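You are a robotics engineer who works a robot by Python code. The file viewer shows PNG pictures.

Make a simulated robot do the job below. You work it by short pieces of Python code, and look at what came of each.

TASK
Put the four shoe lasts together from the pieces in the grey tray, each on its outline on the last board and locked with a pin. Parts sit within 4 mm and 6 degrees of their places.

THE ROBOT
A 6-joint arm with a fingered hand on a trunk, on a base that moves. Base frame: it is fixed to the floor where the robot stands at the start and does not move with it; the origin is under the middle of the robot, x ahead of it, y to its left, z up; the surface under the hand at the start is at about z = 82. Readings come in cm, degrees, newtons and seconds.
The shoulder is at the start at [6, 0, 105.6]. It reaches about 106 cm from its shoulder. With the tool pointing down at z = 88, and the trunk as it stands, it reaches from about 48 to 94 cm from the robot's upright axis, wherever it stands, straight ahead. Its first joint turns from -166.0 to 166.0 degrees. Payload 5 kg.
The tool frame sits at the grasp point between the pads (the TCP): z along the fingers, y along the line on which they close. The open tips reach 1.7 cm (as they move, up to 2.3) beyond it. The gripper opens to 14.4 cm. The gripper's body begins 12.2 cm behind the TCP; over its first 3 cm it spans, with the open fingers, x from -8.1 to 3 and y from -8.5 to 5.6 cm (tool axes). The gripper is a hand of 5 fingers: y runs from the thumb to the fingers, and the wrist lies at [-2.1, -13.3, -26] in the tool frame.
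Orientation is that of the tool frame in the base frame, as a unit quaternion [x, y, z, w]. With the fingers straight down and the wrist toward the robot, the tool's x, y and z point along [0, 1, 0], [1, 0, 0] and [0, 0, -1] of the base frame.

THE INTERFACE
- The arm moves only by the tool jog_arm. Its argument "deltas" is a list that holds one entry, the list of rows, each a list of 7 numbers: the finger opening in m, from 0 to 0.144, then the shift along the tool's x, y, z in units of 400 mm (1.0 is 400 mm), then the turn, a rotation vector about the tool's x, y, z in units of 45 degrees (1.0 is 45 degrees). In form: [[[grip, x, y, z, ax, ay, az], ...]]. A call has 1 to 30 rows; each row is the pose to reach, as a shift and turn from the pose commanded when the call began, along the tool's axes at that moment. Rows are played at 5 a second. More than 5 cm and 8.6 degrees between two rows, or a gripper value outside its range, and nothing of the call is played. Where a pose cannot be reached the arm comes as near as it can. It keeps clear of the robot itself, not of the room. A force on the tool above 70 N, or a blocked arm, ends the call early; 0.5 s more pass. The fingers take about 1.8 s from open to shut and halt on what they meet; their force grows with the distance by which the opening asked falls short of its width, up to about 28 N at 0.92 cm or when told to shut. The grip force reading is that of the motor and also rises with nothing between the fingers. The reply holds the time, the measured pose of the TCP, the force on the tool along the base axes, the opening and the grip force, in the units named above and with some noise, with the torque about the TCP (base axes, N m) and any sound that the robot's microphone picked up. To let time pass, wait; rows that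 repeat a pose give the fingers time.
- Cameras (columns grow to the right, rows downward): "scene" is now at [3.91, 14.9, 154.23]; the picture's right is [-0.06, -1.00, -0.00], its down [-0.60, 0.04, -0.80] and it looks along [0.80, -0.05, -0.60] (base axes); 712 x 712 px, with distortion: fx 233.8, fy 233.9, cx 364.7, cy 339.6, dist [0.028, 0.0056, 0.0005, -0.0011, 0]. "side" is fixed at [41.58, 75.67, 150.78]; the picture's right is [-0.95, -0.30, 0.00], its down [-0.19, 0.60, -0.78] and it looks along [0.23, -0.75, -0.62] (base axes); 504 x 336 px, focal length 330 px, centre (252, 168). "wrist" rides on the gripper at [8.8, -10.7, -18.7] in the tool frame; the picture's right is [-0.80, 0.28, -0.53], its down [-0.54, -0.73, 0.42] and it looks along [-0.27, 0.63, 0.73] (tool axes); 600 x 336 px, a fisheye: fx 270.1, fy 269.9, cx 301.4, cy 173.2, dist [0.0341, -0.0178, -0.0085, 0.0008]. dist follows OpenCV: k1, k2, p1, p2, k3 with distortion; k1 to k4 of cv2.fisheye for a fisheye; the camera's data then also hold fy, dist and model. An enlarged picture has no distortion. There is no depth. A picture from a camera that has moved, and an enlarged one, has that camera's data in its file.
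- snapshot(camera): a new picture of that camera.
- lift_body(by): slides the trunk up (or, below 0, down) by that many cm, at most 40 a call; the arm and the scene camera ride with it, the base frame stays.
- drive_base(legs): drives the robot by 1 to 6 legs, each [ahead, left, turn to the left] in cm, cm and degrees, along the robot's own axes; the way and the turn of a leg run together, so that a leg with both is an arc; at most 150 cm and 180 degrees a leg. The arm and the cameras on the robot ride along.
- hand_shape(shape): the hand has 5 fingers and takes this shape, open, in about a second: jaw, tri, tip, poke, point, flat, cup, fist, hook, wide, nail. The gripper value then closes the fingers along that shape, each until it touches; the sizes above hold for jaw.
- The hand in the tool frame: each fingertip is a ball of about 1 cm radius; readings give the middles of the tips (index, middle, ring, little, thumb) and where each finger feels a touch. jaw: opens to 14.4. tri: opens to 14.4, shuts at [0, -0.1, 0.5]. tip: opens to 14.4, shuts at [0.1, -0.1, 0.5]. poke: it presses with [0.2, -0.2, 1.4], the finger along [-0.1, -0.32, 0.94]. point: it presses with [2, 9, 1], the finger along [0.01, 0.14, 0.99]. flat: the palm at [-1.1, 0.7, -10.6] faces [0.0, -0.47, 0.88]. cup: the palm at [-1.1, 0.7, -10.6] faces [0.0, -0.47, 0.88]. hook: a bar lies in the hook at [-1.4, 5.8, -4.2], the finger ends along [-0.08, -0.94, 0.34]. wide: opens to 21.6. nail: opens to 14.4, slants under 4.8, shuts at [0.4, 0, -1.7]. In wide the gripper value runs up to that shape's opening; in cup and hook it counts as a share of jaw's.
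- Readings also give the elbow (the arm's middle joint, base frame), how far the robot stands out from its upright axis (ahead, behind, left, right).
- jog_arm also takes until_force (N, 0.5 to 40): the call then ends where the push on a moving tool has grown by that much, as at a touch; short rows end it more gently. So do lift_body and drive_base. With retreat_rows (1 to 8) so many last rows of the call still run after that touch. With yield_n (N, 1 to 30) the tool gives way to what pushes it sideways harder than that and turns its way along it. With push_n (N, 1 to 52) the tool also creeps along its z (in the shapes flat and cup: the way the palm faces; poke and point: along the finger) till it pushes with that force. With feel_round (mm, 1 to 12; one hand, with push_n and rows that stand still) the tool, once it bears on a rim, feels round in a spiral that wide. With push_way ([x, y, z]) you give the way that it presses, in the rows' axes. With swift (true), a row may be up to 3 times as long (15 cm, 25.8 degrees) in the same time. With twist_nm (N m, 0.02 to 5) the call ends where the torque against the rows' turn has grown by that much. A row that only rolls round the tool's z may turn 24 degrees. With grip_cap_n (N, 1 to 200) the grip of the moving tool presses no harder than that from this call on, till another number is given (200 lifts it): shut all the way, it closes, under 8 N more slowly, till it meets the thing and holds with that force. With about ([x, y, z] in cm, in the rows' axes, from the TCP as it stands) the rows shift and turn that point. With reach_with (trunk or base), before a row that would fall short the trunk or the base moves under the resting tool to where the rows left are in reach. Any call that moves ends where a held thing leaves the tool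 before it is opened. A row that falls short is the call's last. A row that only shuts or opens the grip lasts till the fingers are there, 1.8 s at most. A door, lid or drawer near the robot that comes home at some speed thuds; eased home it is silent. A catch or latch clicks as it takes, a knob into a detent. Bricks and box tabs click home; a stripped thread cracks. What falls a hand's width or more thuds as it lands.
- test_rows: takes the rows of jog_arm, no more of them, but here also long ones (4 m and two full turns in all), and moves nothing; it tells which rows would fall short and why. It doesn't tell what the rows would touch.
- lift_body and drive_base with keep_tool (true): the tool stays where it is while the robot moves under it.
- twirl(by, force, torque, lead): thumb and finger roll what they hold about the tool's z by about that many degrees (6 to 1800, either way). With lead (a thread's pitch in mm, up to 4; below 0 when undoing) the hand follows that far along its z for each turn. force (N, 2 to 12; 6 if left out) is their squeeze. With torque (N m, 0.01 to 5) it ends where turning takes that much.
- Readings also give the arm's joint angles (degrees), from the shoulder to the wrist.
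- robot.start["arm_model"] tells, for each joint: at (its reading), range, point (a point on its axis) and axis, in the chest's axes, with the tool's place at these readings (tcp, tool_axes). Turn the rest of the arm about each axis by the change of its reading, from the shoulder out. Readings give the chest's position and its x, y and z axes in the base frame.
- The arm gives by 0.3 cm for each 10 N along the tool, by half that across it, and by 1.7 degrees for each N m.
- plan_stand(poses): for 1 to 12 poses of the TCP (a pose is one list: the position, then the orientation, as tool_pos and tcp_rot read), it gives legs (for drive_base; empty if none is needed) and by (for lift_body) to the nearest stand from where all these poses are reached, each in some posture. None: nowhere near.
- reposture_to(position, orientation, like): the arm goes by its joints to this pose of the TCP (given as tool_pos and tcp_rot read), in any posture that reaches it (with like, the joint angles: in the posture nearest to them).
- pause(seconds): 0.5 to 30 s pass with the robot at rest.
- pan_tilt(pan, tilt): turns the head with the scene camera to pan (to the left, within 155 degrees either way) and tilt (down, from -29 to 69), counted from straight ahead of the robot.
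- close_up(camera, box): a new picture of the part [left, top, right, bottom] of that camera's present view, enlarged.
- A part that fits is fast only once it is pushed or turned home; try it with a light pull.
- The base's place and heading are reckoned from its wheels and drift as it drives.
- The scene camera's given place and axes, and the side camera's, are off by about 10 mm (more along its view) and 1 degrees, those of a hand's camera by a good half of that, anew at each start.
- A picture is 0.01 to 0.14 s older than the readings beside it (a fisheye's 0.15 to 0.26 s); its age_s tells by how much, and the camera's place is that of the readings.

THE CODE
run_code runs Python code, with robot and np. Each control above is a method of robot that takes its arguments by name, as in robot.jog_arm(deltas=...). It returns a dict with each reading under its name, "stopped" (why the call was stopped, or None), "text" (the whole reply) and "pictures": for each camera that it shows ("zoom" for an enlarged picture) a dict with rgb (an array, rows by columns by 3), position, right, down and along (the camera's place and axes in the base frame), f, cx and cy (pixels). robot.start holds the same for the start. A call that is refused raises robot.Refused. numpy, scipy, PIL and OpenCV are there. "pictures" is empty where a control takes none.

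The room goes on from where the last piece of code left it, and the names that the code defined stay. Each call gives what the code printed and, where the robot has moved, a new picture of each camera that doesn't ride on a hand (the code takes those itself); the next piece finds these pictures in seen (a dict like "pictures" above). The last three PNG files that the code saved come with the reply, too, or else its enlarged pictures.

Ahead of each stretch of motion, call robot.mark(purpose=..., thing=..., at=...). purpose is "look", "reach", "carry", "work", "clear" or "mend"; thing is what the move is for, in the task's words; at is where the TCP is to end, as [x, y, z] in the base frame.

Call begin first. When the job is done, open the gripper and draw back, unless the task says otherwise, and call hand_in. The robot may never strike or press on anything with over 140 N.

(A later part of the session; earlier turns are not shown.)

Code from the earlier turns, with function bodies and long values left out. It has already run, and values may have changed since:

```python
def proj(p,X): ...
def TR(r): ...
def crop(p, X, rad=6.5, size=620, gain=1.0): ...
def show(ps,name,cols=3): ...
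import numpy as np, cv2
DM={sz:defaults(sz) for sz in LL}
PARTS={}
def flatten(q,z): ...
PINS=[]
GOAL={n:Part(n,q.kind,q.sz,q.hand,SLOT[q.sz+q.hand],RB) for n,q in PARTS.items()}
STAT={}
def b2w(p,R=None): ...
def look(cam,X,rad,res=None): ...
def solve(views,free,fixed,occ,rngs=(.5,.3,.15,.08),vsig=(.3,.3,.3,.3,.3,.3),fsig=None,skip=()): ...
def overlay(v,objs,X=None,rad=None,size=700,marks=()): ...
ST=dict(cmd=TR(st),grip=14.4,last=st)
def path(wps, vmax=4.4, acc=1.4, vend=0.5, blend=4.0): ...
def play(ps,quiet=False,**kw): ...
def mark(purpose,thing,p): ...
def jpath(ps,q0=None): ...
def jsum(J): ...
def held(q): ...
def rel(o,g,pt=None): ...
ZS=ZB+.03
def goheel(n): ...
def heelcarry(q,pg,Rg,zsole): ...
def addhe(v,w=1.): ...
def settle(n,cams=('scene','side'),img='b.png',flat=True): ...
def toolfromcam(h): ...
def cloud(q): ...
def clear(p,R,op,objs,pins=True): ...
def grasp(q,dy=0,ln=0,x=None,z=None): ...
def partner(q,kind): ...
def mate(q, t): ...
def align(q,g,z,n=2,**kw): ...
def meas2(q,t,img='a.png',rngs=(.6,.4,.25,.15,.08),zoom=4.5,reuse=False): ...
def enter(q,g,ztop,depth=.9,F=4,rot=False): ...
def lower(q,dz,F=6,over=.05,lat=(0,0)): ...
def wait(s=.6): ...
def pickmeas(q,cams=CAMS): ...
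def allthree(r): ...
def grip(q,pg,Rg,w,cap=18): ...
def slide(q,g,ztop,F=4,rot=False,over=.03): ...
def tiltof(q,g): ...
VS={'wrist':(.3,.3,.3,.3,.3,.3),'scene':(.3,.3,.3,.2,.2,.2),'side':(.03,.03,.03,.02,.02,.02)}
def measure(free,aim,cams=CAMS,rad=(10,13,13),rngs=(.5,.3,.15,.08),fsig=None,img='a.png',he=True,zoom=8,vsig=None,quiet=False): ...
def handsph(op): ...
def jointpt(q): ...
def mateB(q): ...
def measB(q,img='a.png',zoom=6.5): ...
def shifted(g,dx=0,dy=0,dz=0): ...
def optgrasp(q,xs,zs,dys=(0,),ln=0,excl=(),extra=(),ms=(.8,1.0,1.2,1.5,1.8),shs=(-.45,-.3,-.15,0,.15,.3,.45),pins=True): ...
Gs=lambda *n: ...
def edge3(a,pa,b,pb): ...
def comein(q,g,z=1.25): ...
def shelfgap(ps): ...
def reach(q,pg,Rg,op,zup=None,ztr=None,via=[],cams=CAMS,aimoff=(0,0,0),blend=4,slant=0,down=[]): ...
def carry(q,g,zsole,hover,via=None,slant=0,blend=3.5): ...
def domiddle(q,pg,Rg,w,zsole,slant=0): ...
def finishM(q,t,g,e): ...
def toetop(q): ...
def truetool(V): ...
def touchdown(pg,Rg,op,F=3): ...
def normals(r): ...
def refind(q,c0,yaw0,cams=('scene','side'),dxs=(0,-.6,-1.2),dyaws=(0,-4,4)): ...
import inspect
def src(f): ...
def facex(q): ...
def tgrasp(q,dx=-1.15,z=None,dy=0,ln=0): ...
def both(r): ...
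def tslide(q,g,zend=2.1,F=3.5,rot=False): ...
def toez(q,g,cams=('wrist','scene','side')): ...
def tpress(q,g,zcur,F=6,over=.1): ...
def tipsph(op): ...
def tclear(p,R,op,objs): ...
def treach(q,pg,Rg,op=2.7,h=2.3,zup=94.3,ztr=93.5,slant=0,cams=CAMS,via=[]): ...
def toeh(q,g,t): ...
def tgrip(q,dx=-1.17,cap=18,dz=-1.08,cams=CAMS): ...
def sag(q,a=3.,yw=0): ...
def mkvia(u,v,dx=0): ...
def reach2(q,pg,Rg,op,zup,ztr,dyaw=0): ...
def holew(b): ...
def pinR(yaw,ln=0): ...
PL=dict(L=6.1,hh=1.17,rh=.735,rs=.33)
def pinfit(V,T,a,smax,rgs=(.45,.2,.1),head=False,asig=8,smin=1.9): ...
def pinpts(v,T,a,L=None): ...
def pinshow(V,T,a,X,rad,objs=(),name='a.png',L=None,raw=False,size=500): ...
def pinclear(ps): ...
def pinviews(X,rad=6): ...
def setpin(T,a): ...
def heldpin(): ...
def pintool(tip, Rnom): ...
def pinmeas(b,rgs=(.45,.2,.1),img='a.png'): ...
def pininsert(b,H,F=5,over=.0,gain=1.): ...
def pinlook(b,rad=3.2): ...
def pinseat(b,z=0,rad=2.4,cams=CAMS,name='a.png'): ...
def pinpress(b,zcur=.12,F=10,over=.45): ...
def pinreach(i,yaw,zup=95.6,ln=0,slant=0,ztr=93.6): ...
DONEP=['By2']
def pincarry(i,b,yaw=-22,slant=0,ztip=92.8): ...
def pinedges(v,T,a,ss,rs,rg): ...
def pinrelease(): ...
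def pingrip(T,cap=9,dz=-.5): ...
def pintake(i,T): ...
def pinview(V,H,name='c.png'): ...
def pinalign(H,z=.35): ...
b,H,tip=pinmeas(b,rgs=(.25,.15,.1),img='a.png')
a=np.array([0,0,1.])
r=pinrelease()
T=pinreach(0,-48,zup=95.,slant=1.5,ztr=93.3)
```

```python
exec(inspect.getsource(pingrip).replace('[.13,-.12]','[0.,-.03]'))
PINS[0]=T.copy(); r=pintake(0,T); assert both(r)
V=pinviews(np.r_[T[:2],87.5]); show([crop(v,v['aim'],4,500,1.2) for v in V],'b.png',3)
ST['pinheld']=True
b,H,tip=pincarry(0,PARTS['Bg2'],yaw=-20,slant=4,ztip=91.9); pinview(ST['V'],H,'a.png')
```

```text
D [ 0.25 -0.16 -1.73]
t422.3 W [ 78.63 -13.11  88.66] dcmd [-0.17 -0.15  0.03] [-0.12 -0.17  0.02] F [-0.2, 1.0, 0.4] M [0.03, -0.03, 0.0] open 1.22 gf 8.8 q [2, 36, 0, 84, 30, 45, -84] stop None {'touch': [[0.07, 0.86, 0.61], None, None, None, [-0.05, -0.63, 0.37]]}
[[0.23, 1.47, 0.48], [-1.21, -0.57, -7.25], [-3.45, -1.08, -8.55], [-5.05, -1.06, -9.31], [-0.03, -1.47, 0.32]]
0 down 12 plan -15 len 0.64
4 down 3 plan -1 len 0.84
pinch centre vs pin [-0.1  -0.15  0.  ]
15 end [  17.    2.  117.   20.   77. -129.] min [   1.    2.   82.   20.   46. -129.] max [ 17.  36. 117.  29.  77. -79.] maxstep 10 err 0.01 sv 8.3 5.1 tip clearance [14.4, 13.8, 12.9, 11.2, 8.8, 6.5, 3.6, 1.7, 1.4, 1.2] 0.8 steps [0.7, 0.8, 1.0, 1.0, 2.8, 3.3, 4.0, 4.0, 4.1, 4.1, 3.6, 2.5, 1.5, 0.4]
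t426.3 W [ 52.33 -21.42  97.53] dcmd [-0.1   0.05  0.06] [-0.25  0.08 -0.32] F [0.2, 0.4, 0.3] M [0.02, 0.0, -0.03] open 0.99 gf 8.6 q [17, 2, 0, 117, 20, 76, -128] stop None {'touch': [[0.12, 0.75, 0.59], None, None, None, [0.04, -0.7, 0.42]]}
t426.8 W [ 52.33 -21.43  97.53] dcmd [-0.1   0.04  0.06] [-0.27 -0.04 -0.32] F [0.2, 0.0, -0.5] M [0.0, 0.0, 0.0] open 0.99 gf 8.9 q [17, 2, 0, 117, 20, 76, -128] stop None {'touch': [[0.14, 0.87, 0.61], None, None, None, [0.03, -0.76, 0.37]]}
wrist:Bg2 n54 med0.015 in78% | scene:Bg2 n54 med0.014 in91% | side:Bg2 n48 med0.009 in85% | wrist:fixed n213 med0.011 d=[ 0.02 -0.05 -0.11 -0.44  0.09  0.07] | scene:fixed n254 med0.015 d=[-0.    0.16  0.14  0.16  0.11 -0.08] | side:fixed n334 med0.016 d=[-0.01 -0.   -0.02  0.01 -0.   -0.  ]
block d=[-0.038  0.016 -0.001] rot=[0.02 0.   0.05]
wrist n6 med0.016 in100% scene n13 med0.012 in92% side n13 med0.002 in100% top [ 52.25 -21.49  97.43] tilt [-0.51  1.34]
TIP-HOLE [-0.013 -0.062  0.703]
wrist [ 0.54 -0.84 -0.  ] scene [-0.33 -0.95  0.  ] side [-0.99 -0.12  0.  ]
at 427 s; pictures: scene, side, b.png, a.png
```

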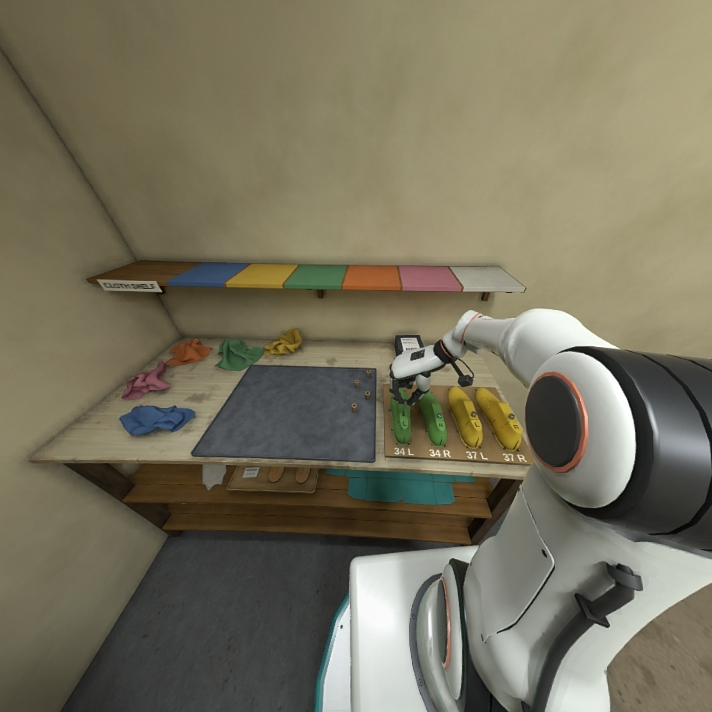

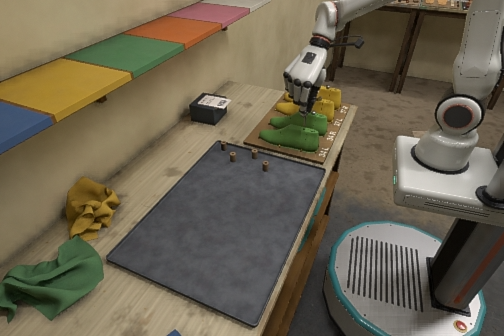

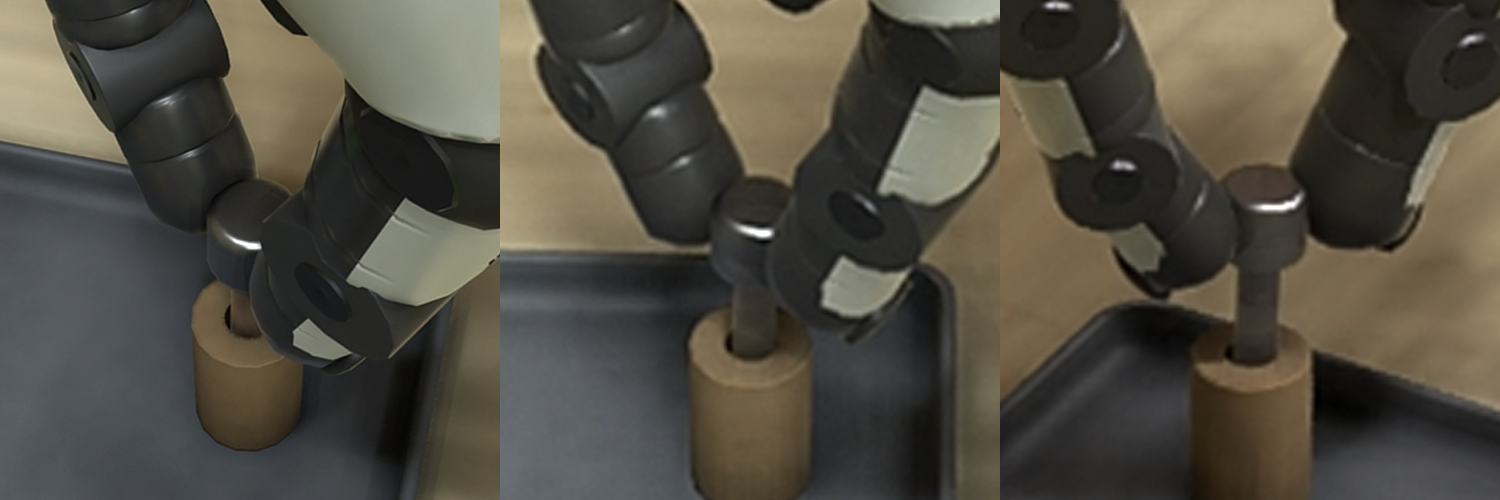

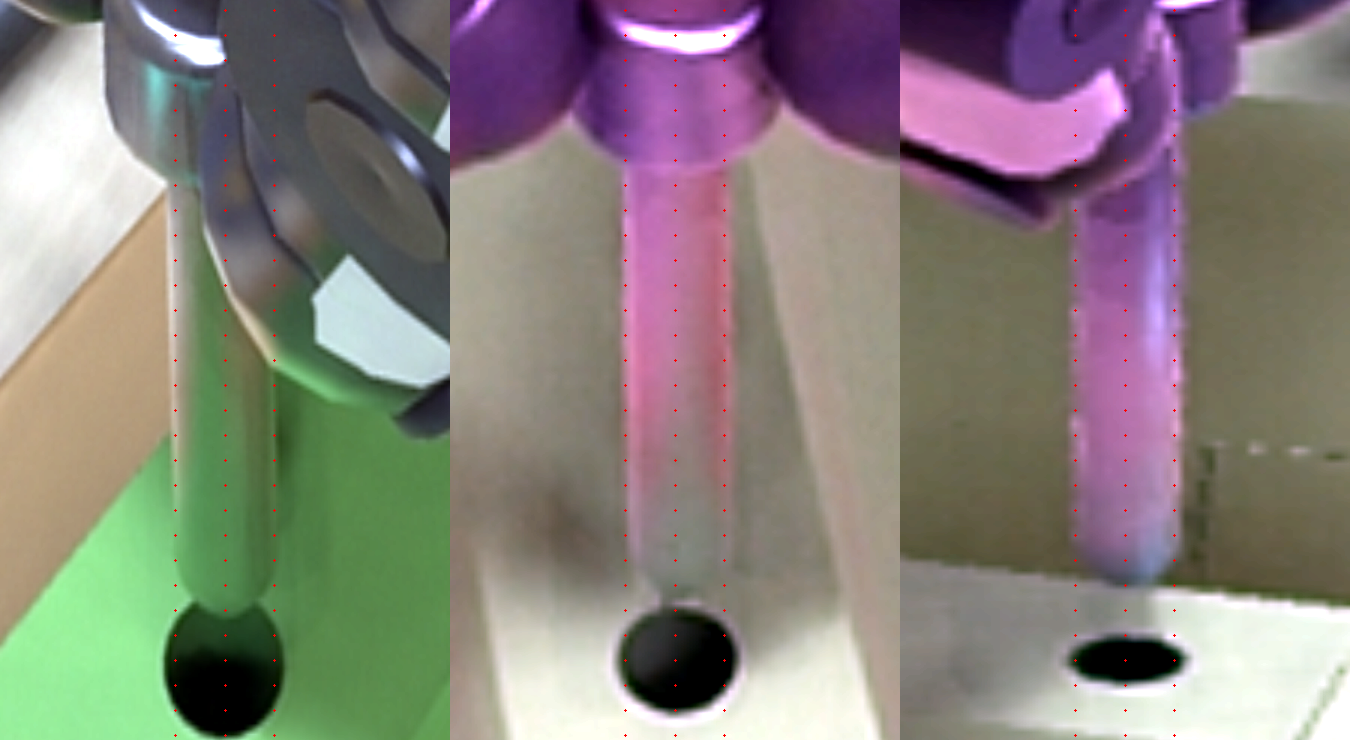

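```python
a=np.array([np.radians(-.2),np.radians(.6),1.]); a/=np.linalg.norm(a); setpin(H+[-.01,-.025,.78]+a*PL['L'],a); PARTS[b.name]=b; ST['z0']=b2w(*TR(ST['last']))[0][2]
r=pininsert(b,H,over=-.15); print(r['fingertips']); V=pinlook(b)
```

```text
t430.5 W [ 52.23 -21.54  91.86] dcmd [-0.24 -0.04 -0.04] [-0.27 -0.04 -0.32] F [0.7, 0.3, 1.8] M [-0.01, -0.05, 0.02] open 0.98 gf 8.6 q [17, 7, 0, 121, 25, 69, -132] stop None {'touch': [[0.17, 0.8, 0.68], None, None, None, [-0.01, -0.69, 0.48]]}
depth about 4.89 of 4.93 []
[[-0.01, 1.49, 0.64], [-1.16, -0.27, -8.28], [-3.52, -0.58, -9.27], [-5.19, -0.79, -10.04], [0.02, -1.52, 0.38]]
at 431 s; pictures: scene, side, a.png
```

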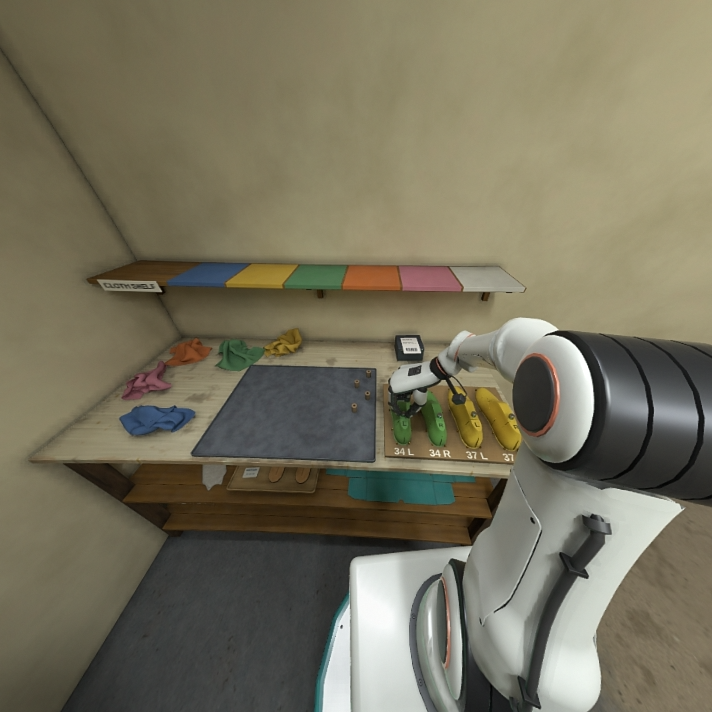

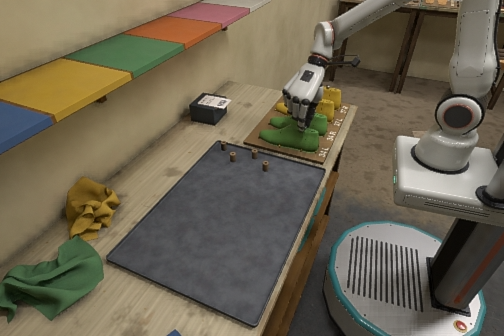

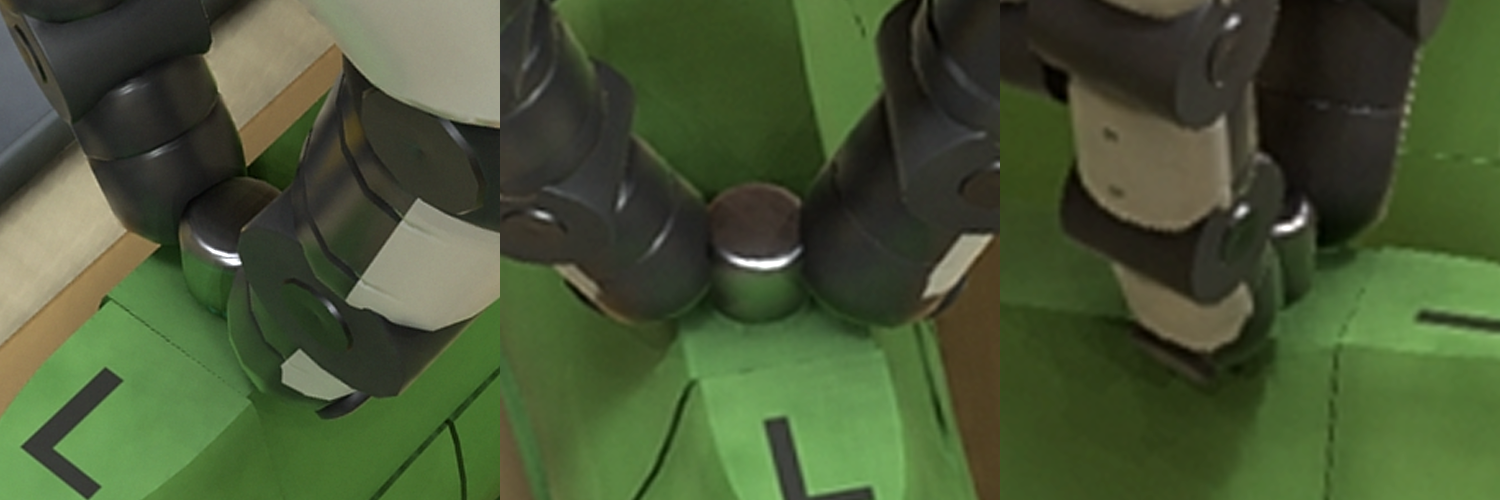

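```python
r=pinrelease(); V=pinseat(b)
```

```text
t432.0 W [ 52.38 -21.32  91.82] dcmd [-0.09  0.18 -0.08] [-0.25  0.08 -0.32] F [-0.1, 1.0, -0.4] M [0.0, -0.01, -0.01] open 2.82 gf 0.0 q [17, 7, 0, 121, 25, 69, -132] stop None {}
[[-0.04, 2.47, 0.62], [-1.32, -0.53, -6.86], [-3.56, -0.87, -8.13], [-5.24, -1.16, -8.95], [-0.03, -2.6, 0.31]]
block d=[-0.058  0.03  -0.009] rot=[-0.   -0.01  0.48]
at 432 s; pictures: scene, side, a.png
```

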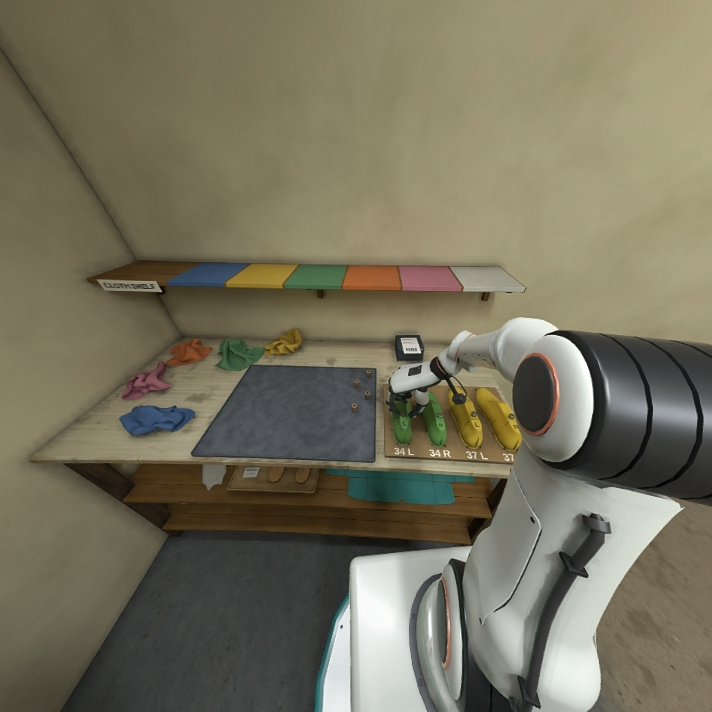

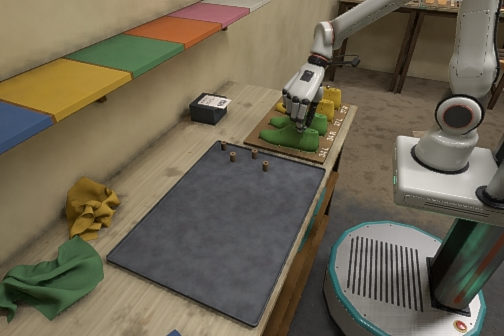

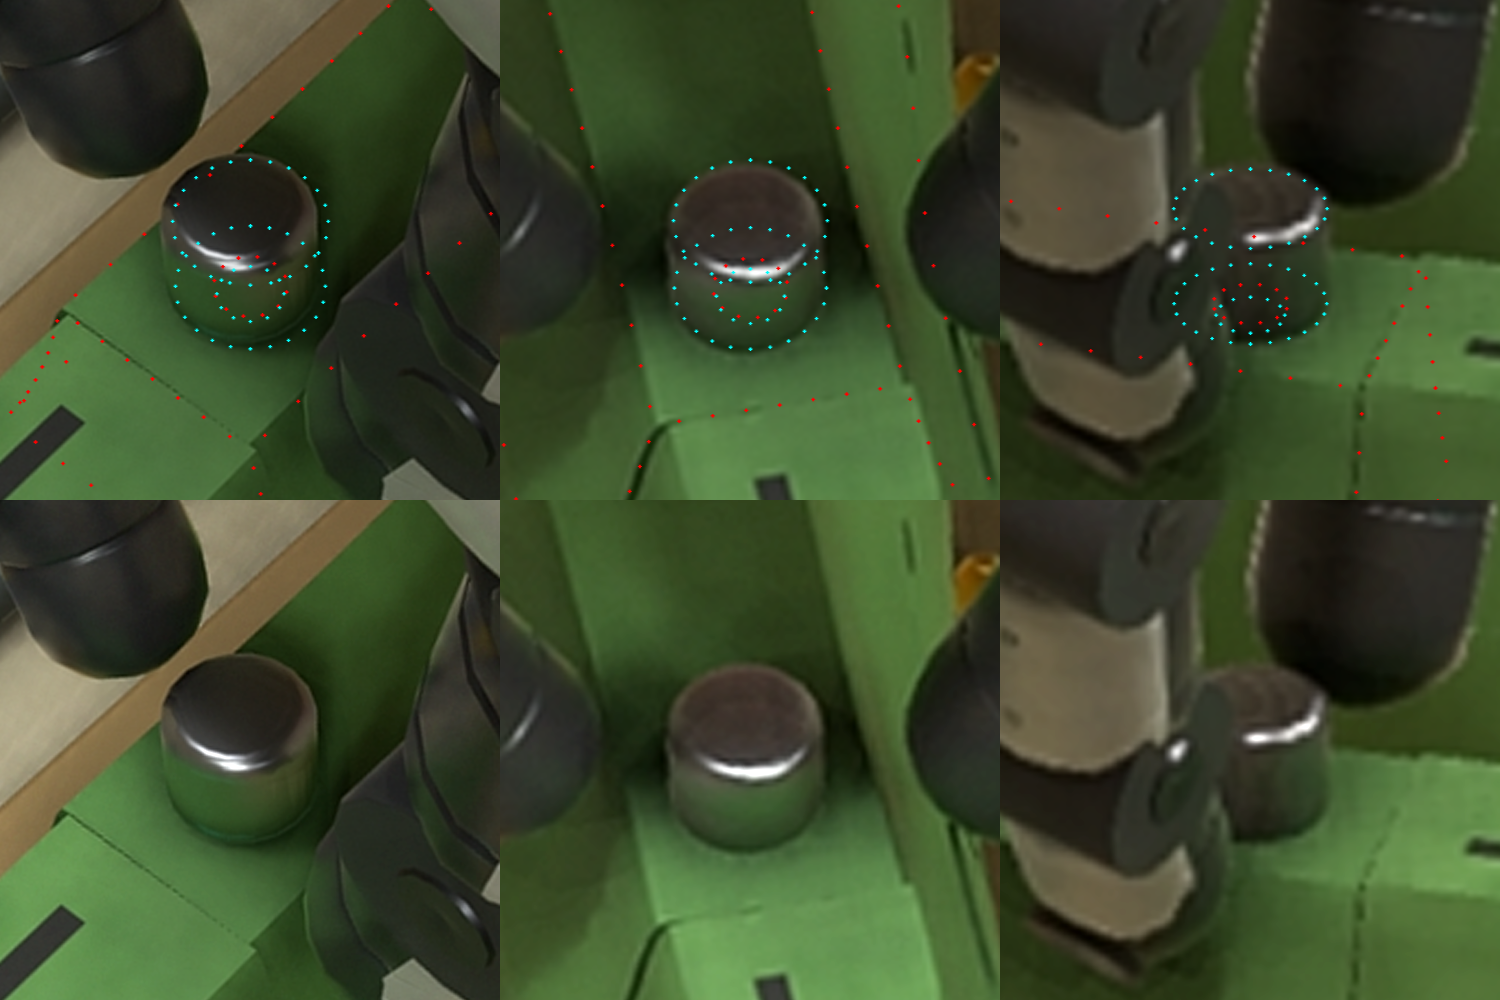

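```python
DONEP.append('Bg2'); p0,R0=b2w(*ST['cmd']); pe=np.array([52.,-15.,108.]); mark('clear','the four shoe lasts',pe)
ps=path([(p0+[0,0,5],R0,2.8),(pe,R0,8)],blend=3); ps=[(p,R,2.8+(8-2.8)*np.clip((p[2]-95)/9,0,1)) for p,R,_ in ps]; J=jpath(ps); print(len(ps),jsum(J),shelfgap(ps)); assert J[:,6].max()<.1 and J[:,2].max()<146
r=play(ps)
vs=[look(c,np.array([55,-38,86.]),25) for c in ('scene','side')]
show([cv2.resize(v['rgb'],(900,900),interpolation=cv2.INTER_AREA) for v in vs],'a.png',2)
```

```text
8 end [   9.   -5.  111.   14.   85. -115.] min [   9.   -5.  111.   14.   71. -132.] max [  17.    6.  120.   25.   85. -115.] maxstep 4 err 0.00 sv 13.0 21.4
t434.0 W [ 51.71 -14.93 108.09] dcmd [-0.29  0.07  0.09] [-0.51 -0.11 -0.21] F [0.3, -0.1, -0.5] M [0.0, 0.0, 0.02] open 7.73 gf 0.1 q [8, -6, 0, 111, 14, 84, -114] stop None {}
at 434 s; pictures: scene, side, a.png
```

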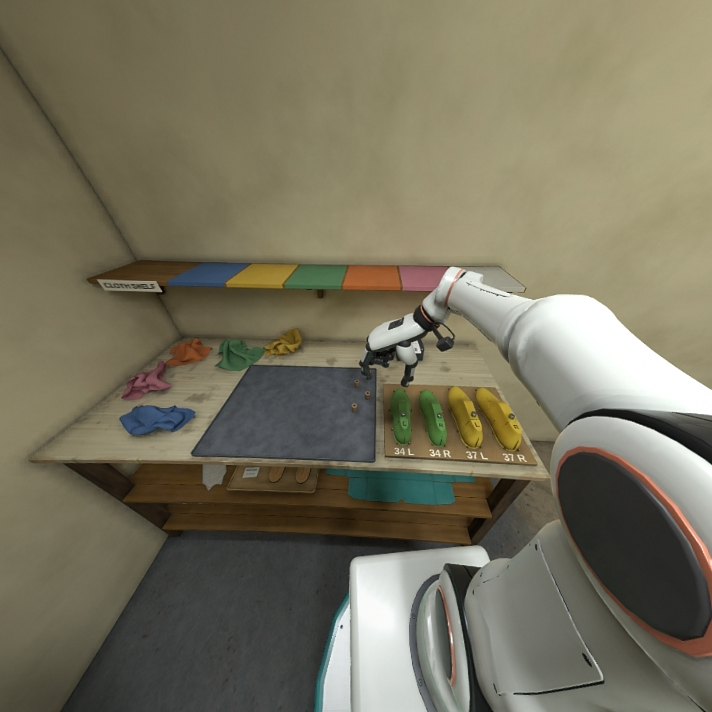

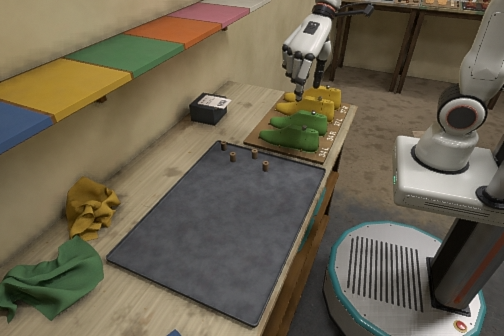

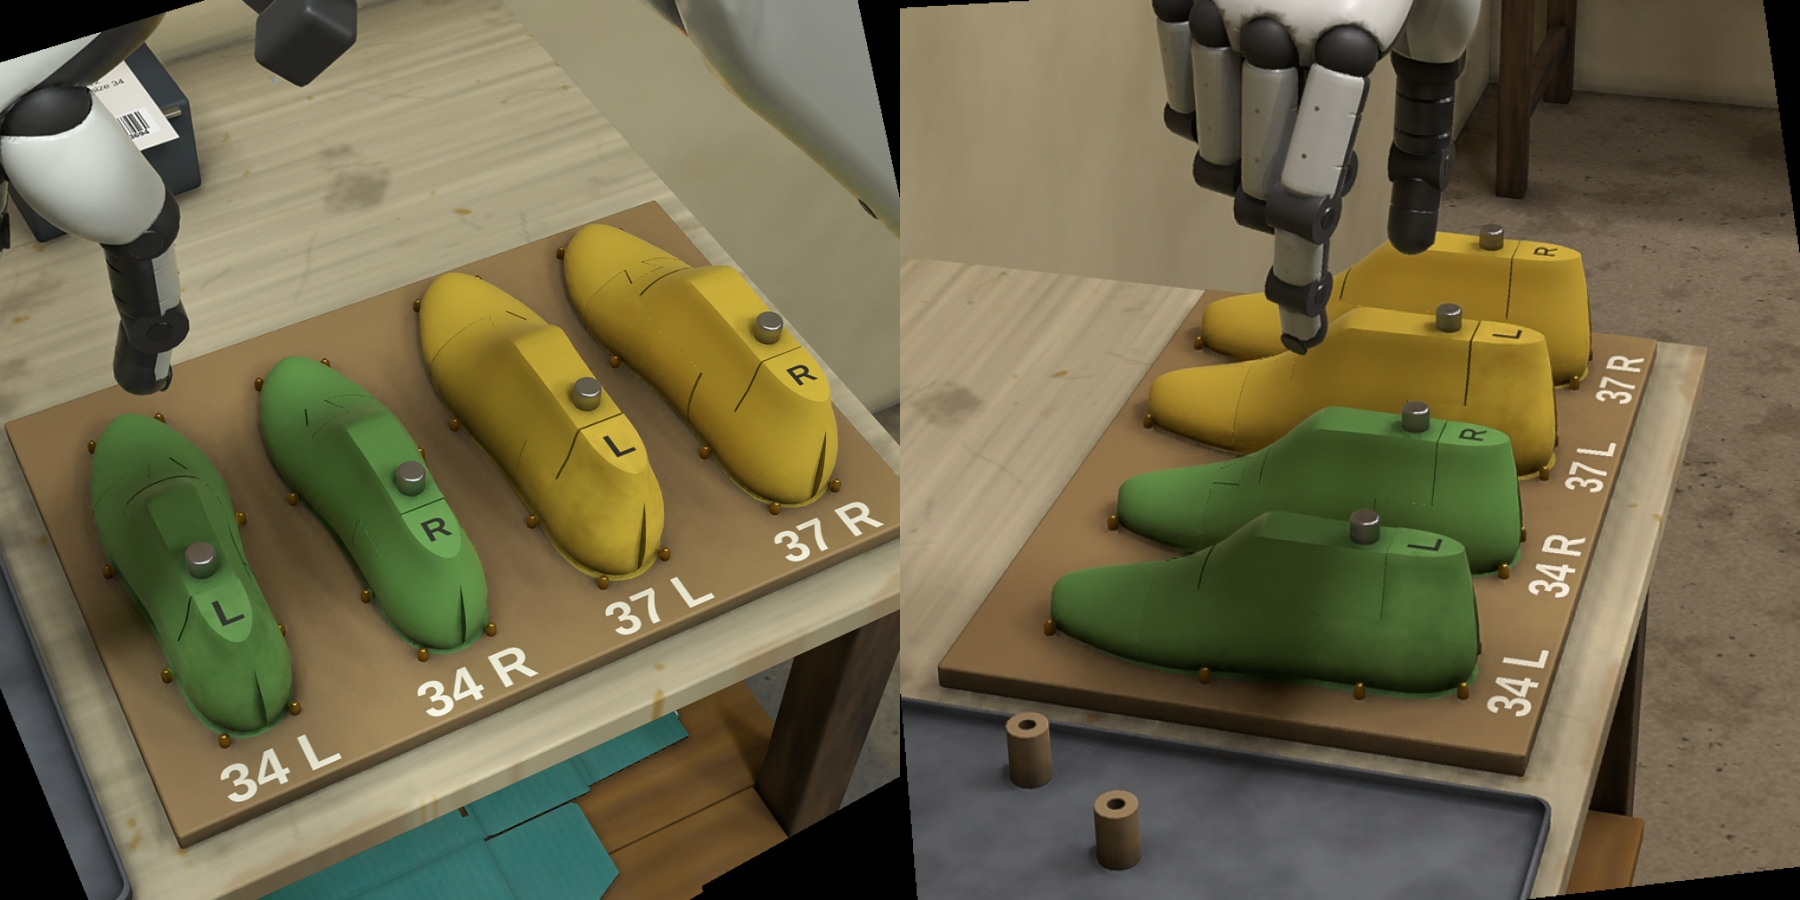

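```python
ims=[]
for key in ('34L','34R','37L','37R'):
    ps_=[p for p in PARTS.values() if p.sz+p.hand==key]; aim=np.mean([p.w(p.cen()) for p in ps_],0)
    for p in ps_: flatten(p,ZS+(DM[p.sz]['hs'] if p.kind=='B' else 0))
    vs=[look(c,aim,15) for c in ('scene','side')]
    V,O,info=solve(vs,ps_,[p for p in PARTS.values() if p.sz+p.hand!=key]+list(STAT.values()),[],rngs=(.3,.2,.12,.08),vsig=[VS['scene'],VS['side']],fsig=[(.15,.15,.02,.1,.1,.6)]*4)
    print(key,[i for i in info if 'fixed' in i])
    for o in O: print('  ',o.name,o.kind,rel(o,GOAL[o.name]),'sd',o.sd[:2].round(2))
    Gs=[GOAL[o.name] for o in O]
    for o,Gp in zip(O,Gs): Gp.name=o.name
    ims.append([overlay(v,Gs,rad=13.5,size=750) for v in V])
show(ims[0]+ims[1],'a.png',2); show(ims[2]+ims[3],'b.png',2)
```

```text
34L ['scene:fixed n232 med0.013 d=[-0.06  0.19  0.21  0.04  0.01  0.  ]', 'side:fixed n313 med0.014 d=[-0.   -0.   -0.02  0.01  0.   -0.  ]']
   HgL H d=[ 0.039 -0.065 -0.004] rot=[ 0.   0.  -0.3] sd [0.02 0.02]
   Mg2 M d=[ 0.001 -0.047  0.001] rot=[-0.   -0.    0.53] sd [0.02 0.02]
   Tg1 T d=[-0.074  0.095  0.001] rot=[-0.    0.    0.43] sd [0.05 0.04]
   Bg2 B d=[-0.027 -0.011 -0.008] rot=[-0.01  0.   -0.75] sd [0.03 0.02]
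34R ['scene:fixed n435 med0.014 d=[-0.09  0.19  0.19  0.11  0.   -0.05]', 'side:fixed n380 med0.013 d=[-0.01 -0.   -0.03  0.01  0.    0.01]']
   HgR H d=[-0.054  0.105 -0.003] rot=[ 0.01  0.01 -0.17] sd [0.02 0.02]
   Mg1 M d=[0.004 0.055 0.005] rot=[-0.   -0.01  0.31] sd [0.02 0.02]
   Tg2 T d=[-0.01   0.099  0.008] rot=[-0.    0.01  0.17] sd [0.04 0.03]
   Bg1 B d=[ 0.024  0.068 -0.009] rot=[-0.02  0.01  0.02] sd [0.02 0.02]
37L ['scene:fixed n397 med0.017 d=[-0.15  0.23  0.29  0.17  0.01  0.01]', 'side:fixed n345 med0.014 d=[ 0.02 -0.   -0.02  0.01  0.    0.01]']
   HyL H d=[0.039 0.009 0.009] rot=[-0.01  0.01 -0.27] sd [0.02 0.02]
   My1 M d=[0.121 0.051 0.001] rot=[ 0.   -0.01  1.11] sd [0.03 0.03]
   Ty1 T d=[0.061 0.116 0.004] rot=[-0.    0.01  0.31] sd [0.03 0.04]
   By1 B d=[0.116 0.083 0.005] rot=[ 0.    0.01 -0.03] sd [0.02 0.02]
37R ['scene:fixed n193 med0.011 d=[-0.25  0.33  0.35  0.2  -0.05  0.03]', 'side:fixed n291 med0.015 d=[-0.    0.   -0.03  0.01 -0.   -0.01]']
   HyR H d=[-0.114  0.195  0.014] rot=[ 0.01 -0.    0.66] sd [0.02 0.03]
   My2 M d=[-0.02   0.212  0.001] rot=[ 0.   -0.02 -0.23] sd [0.02 0.03]
   Ty2 T d=[-0.049  0.319 -0.003] rot=[-0.  -0.  -0.4] sd [0.05 0.04]
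   By2 B d=[-0.177  0.229  0.002] rot=[-0.   -0.01  0.15] sd [0.02 0.03]
at 434 s; pictures: a.png, b.png
```

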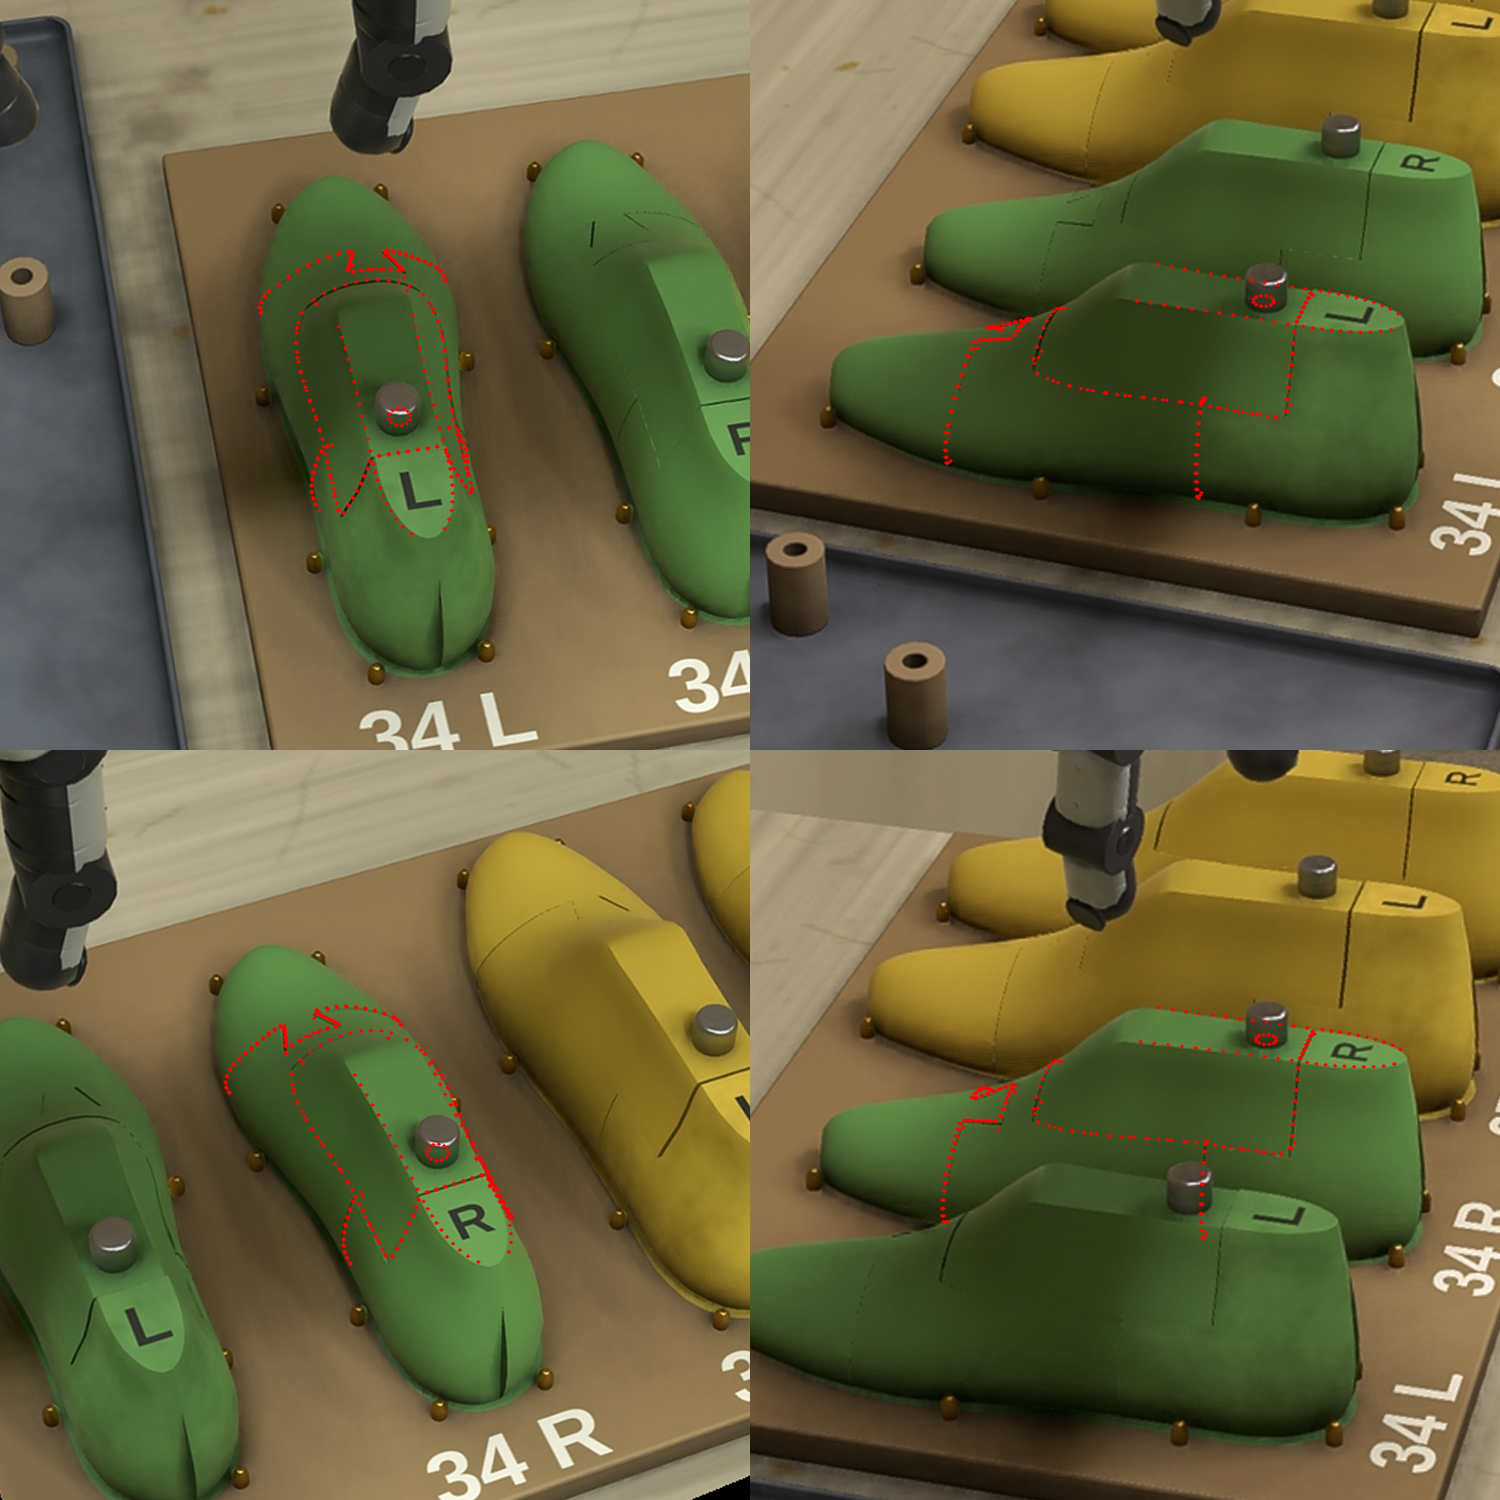

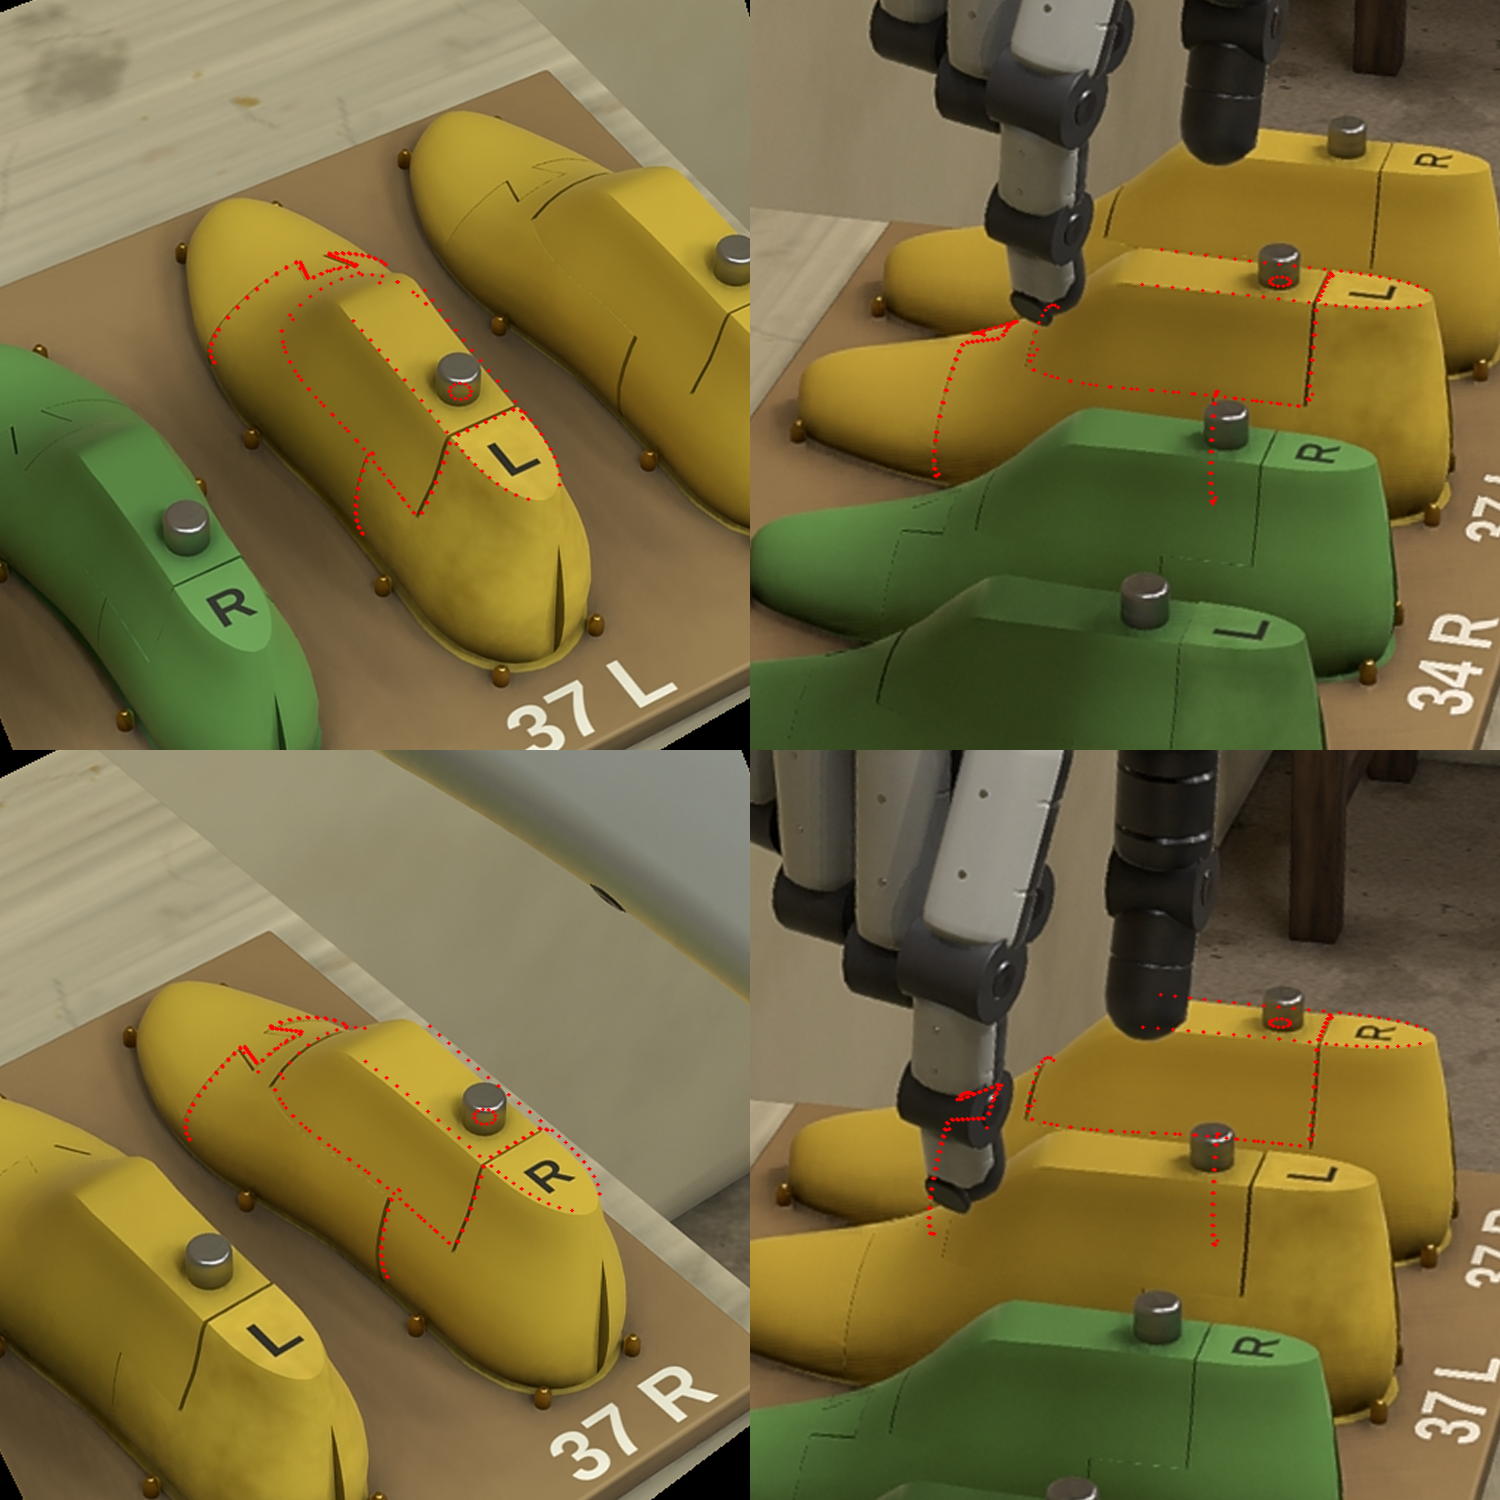

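```python
def silh(c,o):
    uv=proj(c,cloud(o)); hull=cv2.convexHull(uv.astype(np.float32))[:,0]; return hull
ims=[]; VV={}
for key,tn in (('37L','Ty1'),('37R','Ty2')):
    G=GOAL[tn]; aim=G.w(np.array([19,0,2.])); vs=[look(c,aim,15) for c in ('scene','side')]
    V,O,info=solve(vs,[],list(PARTS.values())+list(STAT.values()),[],rngs=(.3,.2,.12,.08),vsig=[VS['scene'],VS['side']]) if False else solve(vs,[PARTS[tn]],[p for p in PARTS.values() if p.name!=tn]+list(STAT.values()),[],rngs=(.3,.2,.12,.08),vsig=[VS['scene'],VS['side']],fsig=[(.15,.15,.02,.1,.1,.6)])
    print(key,rel(O[0],G),info); VV[key]=V
    for v in V:
        c=crop(v,G.w(np.array([22,.8*G.mir[1],1.5])),4.5,750,1.15); im=c['rgb'].copy(); h=silh(c,G)
        for p_,q_ in zip(h,np.roll(h,1,0)):
            for u in np.linspace(p_,q_,max(int(np.linalg.norm(p_-q_)/14),1),endpoint=False): cv2.circle(im,(int(u[0]*8),int(u[1]*8)),9,(255,0,0),-1,cv2.LINE_AA,3)
        if key=='37R':
            u=proj(c,np.array([66.6316,-54.2245,84.2045])); cv2.drawMarker(im,(int(u[0]),int(u[1])),(0,255,255),cv2.MARKER_CROSS,14,1)
        ims.append(im)
show(ims,'a.png',2)
```

```text
37L d=[0.038 0.134 0.004] rot=[-0.    0.01  0.32] ['scene:Ty1 n28 med0.010 in82%', 'side:Ty1 n21 med0.015 in76%', 'scene:fixed n478 med0.017 d=[-0.14  0.23  0.24  0.15 -0.01  0.02]', 'side:fixed n345 med0.015 d=[-0.01 -0.   -0.02  0.01 -0.   -0.  ]']
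37R d=[-0.044  0.319 -0.002] rot=[-0.   -0.   -0.42] ['scene:Ty2 n26 med0.005 in96%', 'scene:fixed n336 med0.014 d=[-0.22  0.32  0.33  0.15 -0.04  0.06]', 'side:fixed n344 med0.017 d=[ 0.    0.   -0.03  0.01 -0.   -0.  ]']
at 434 s; pictures: a.png
```

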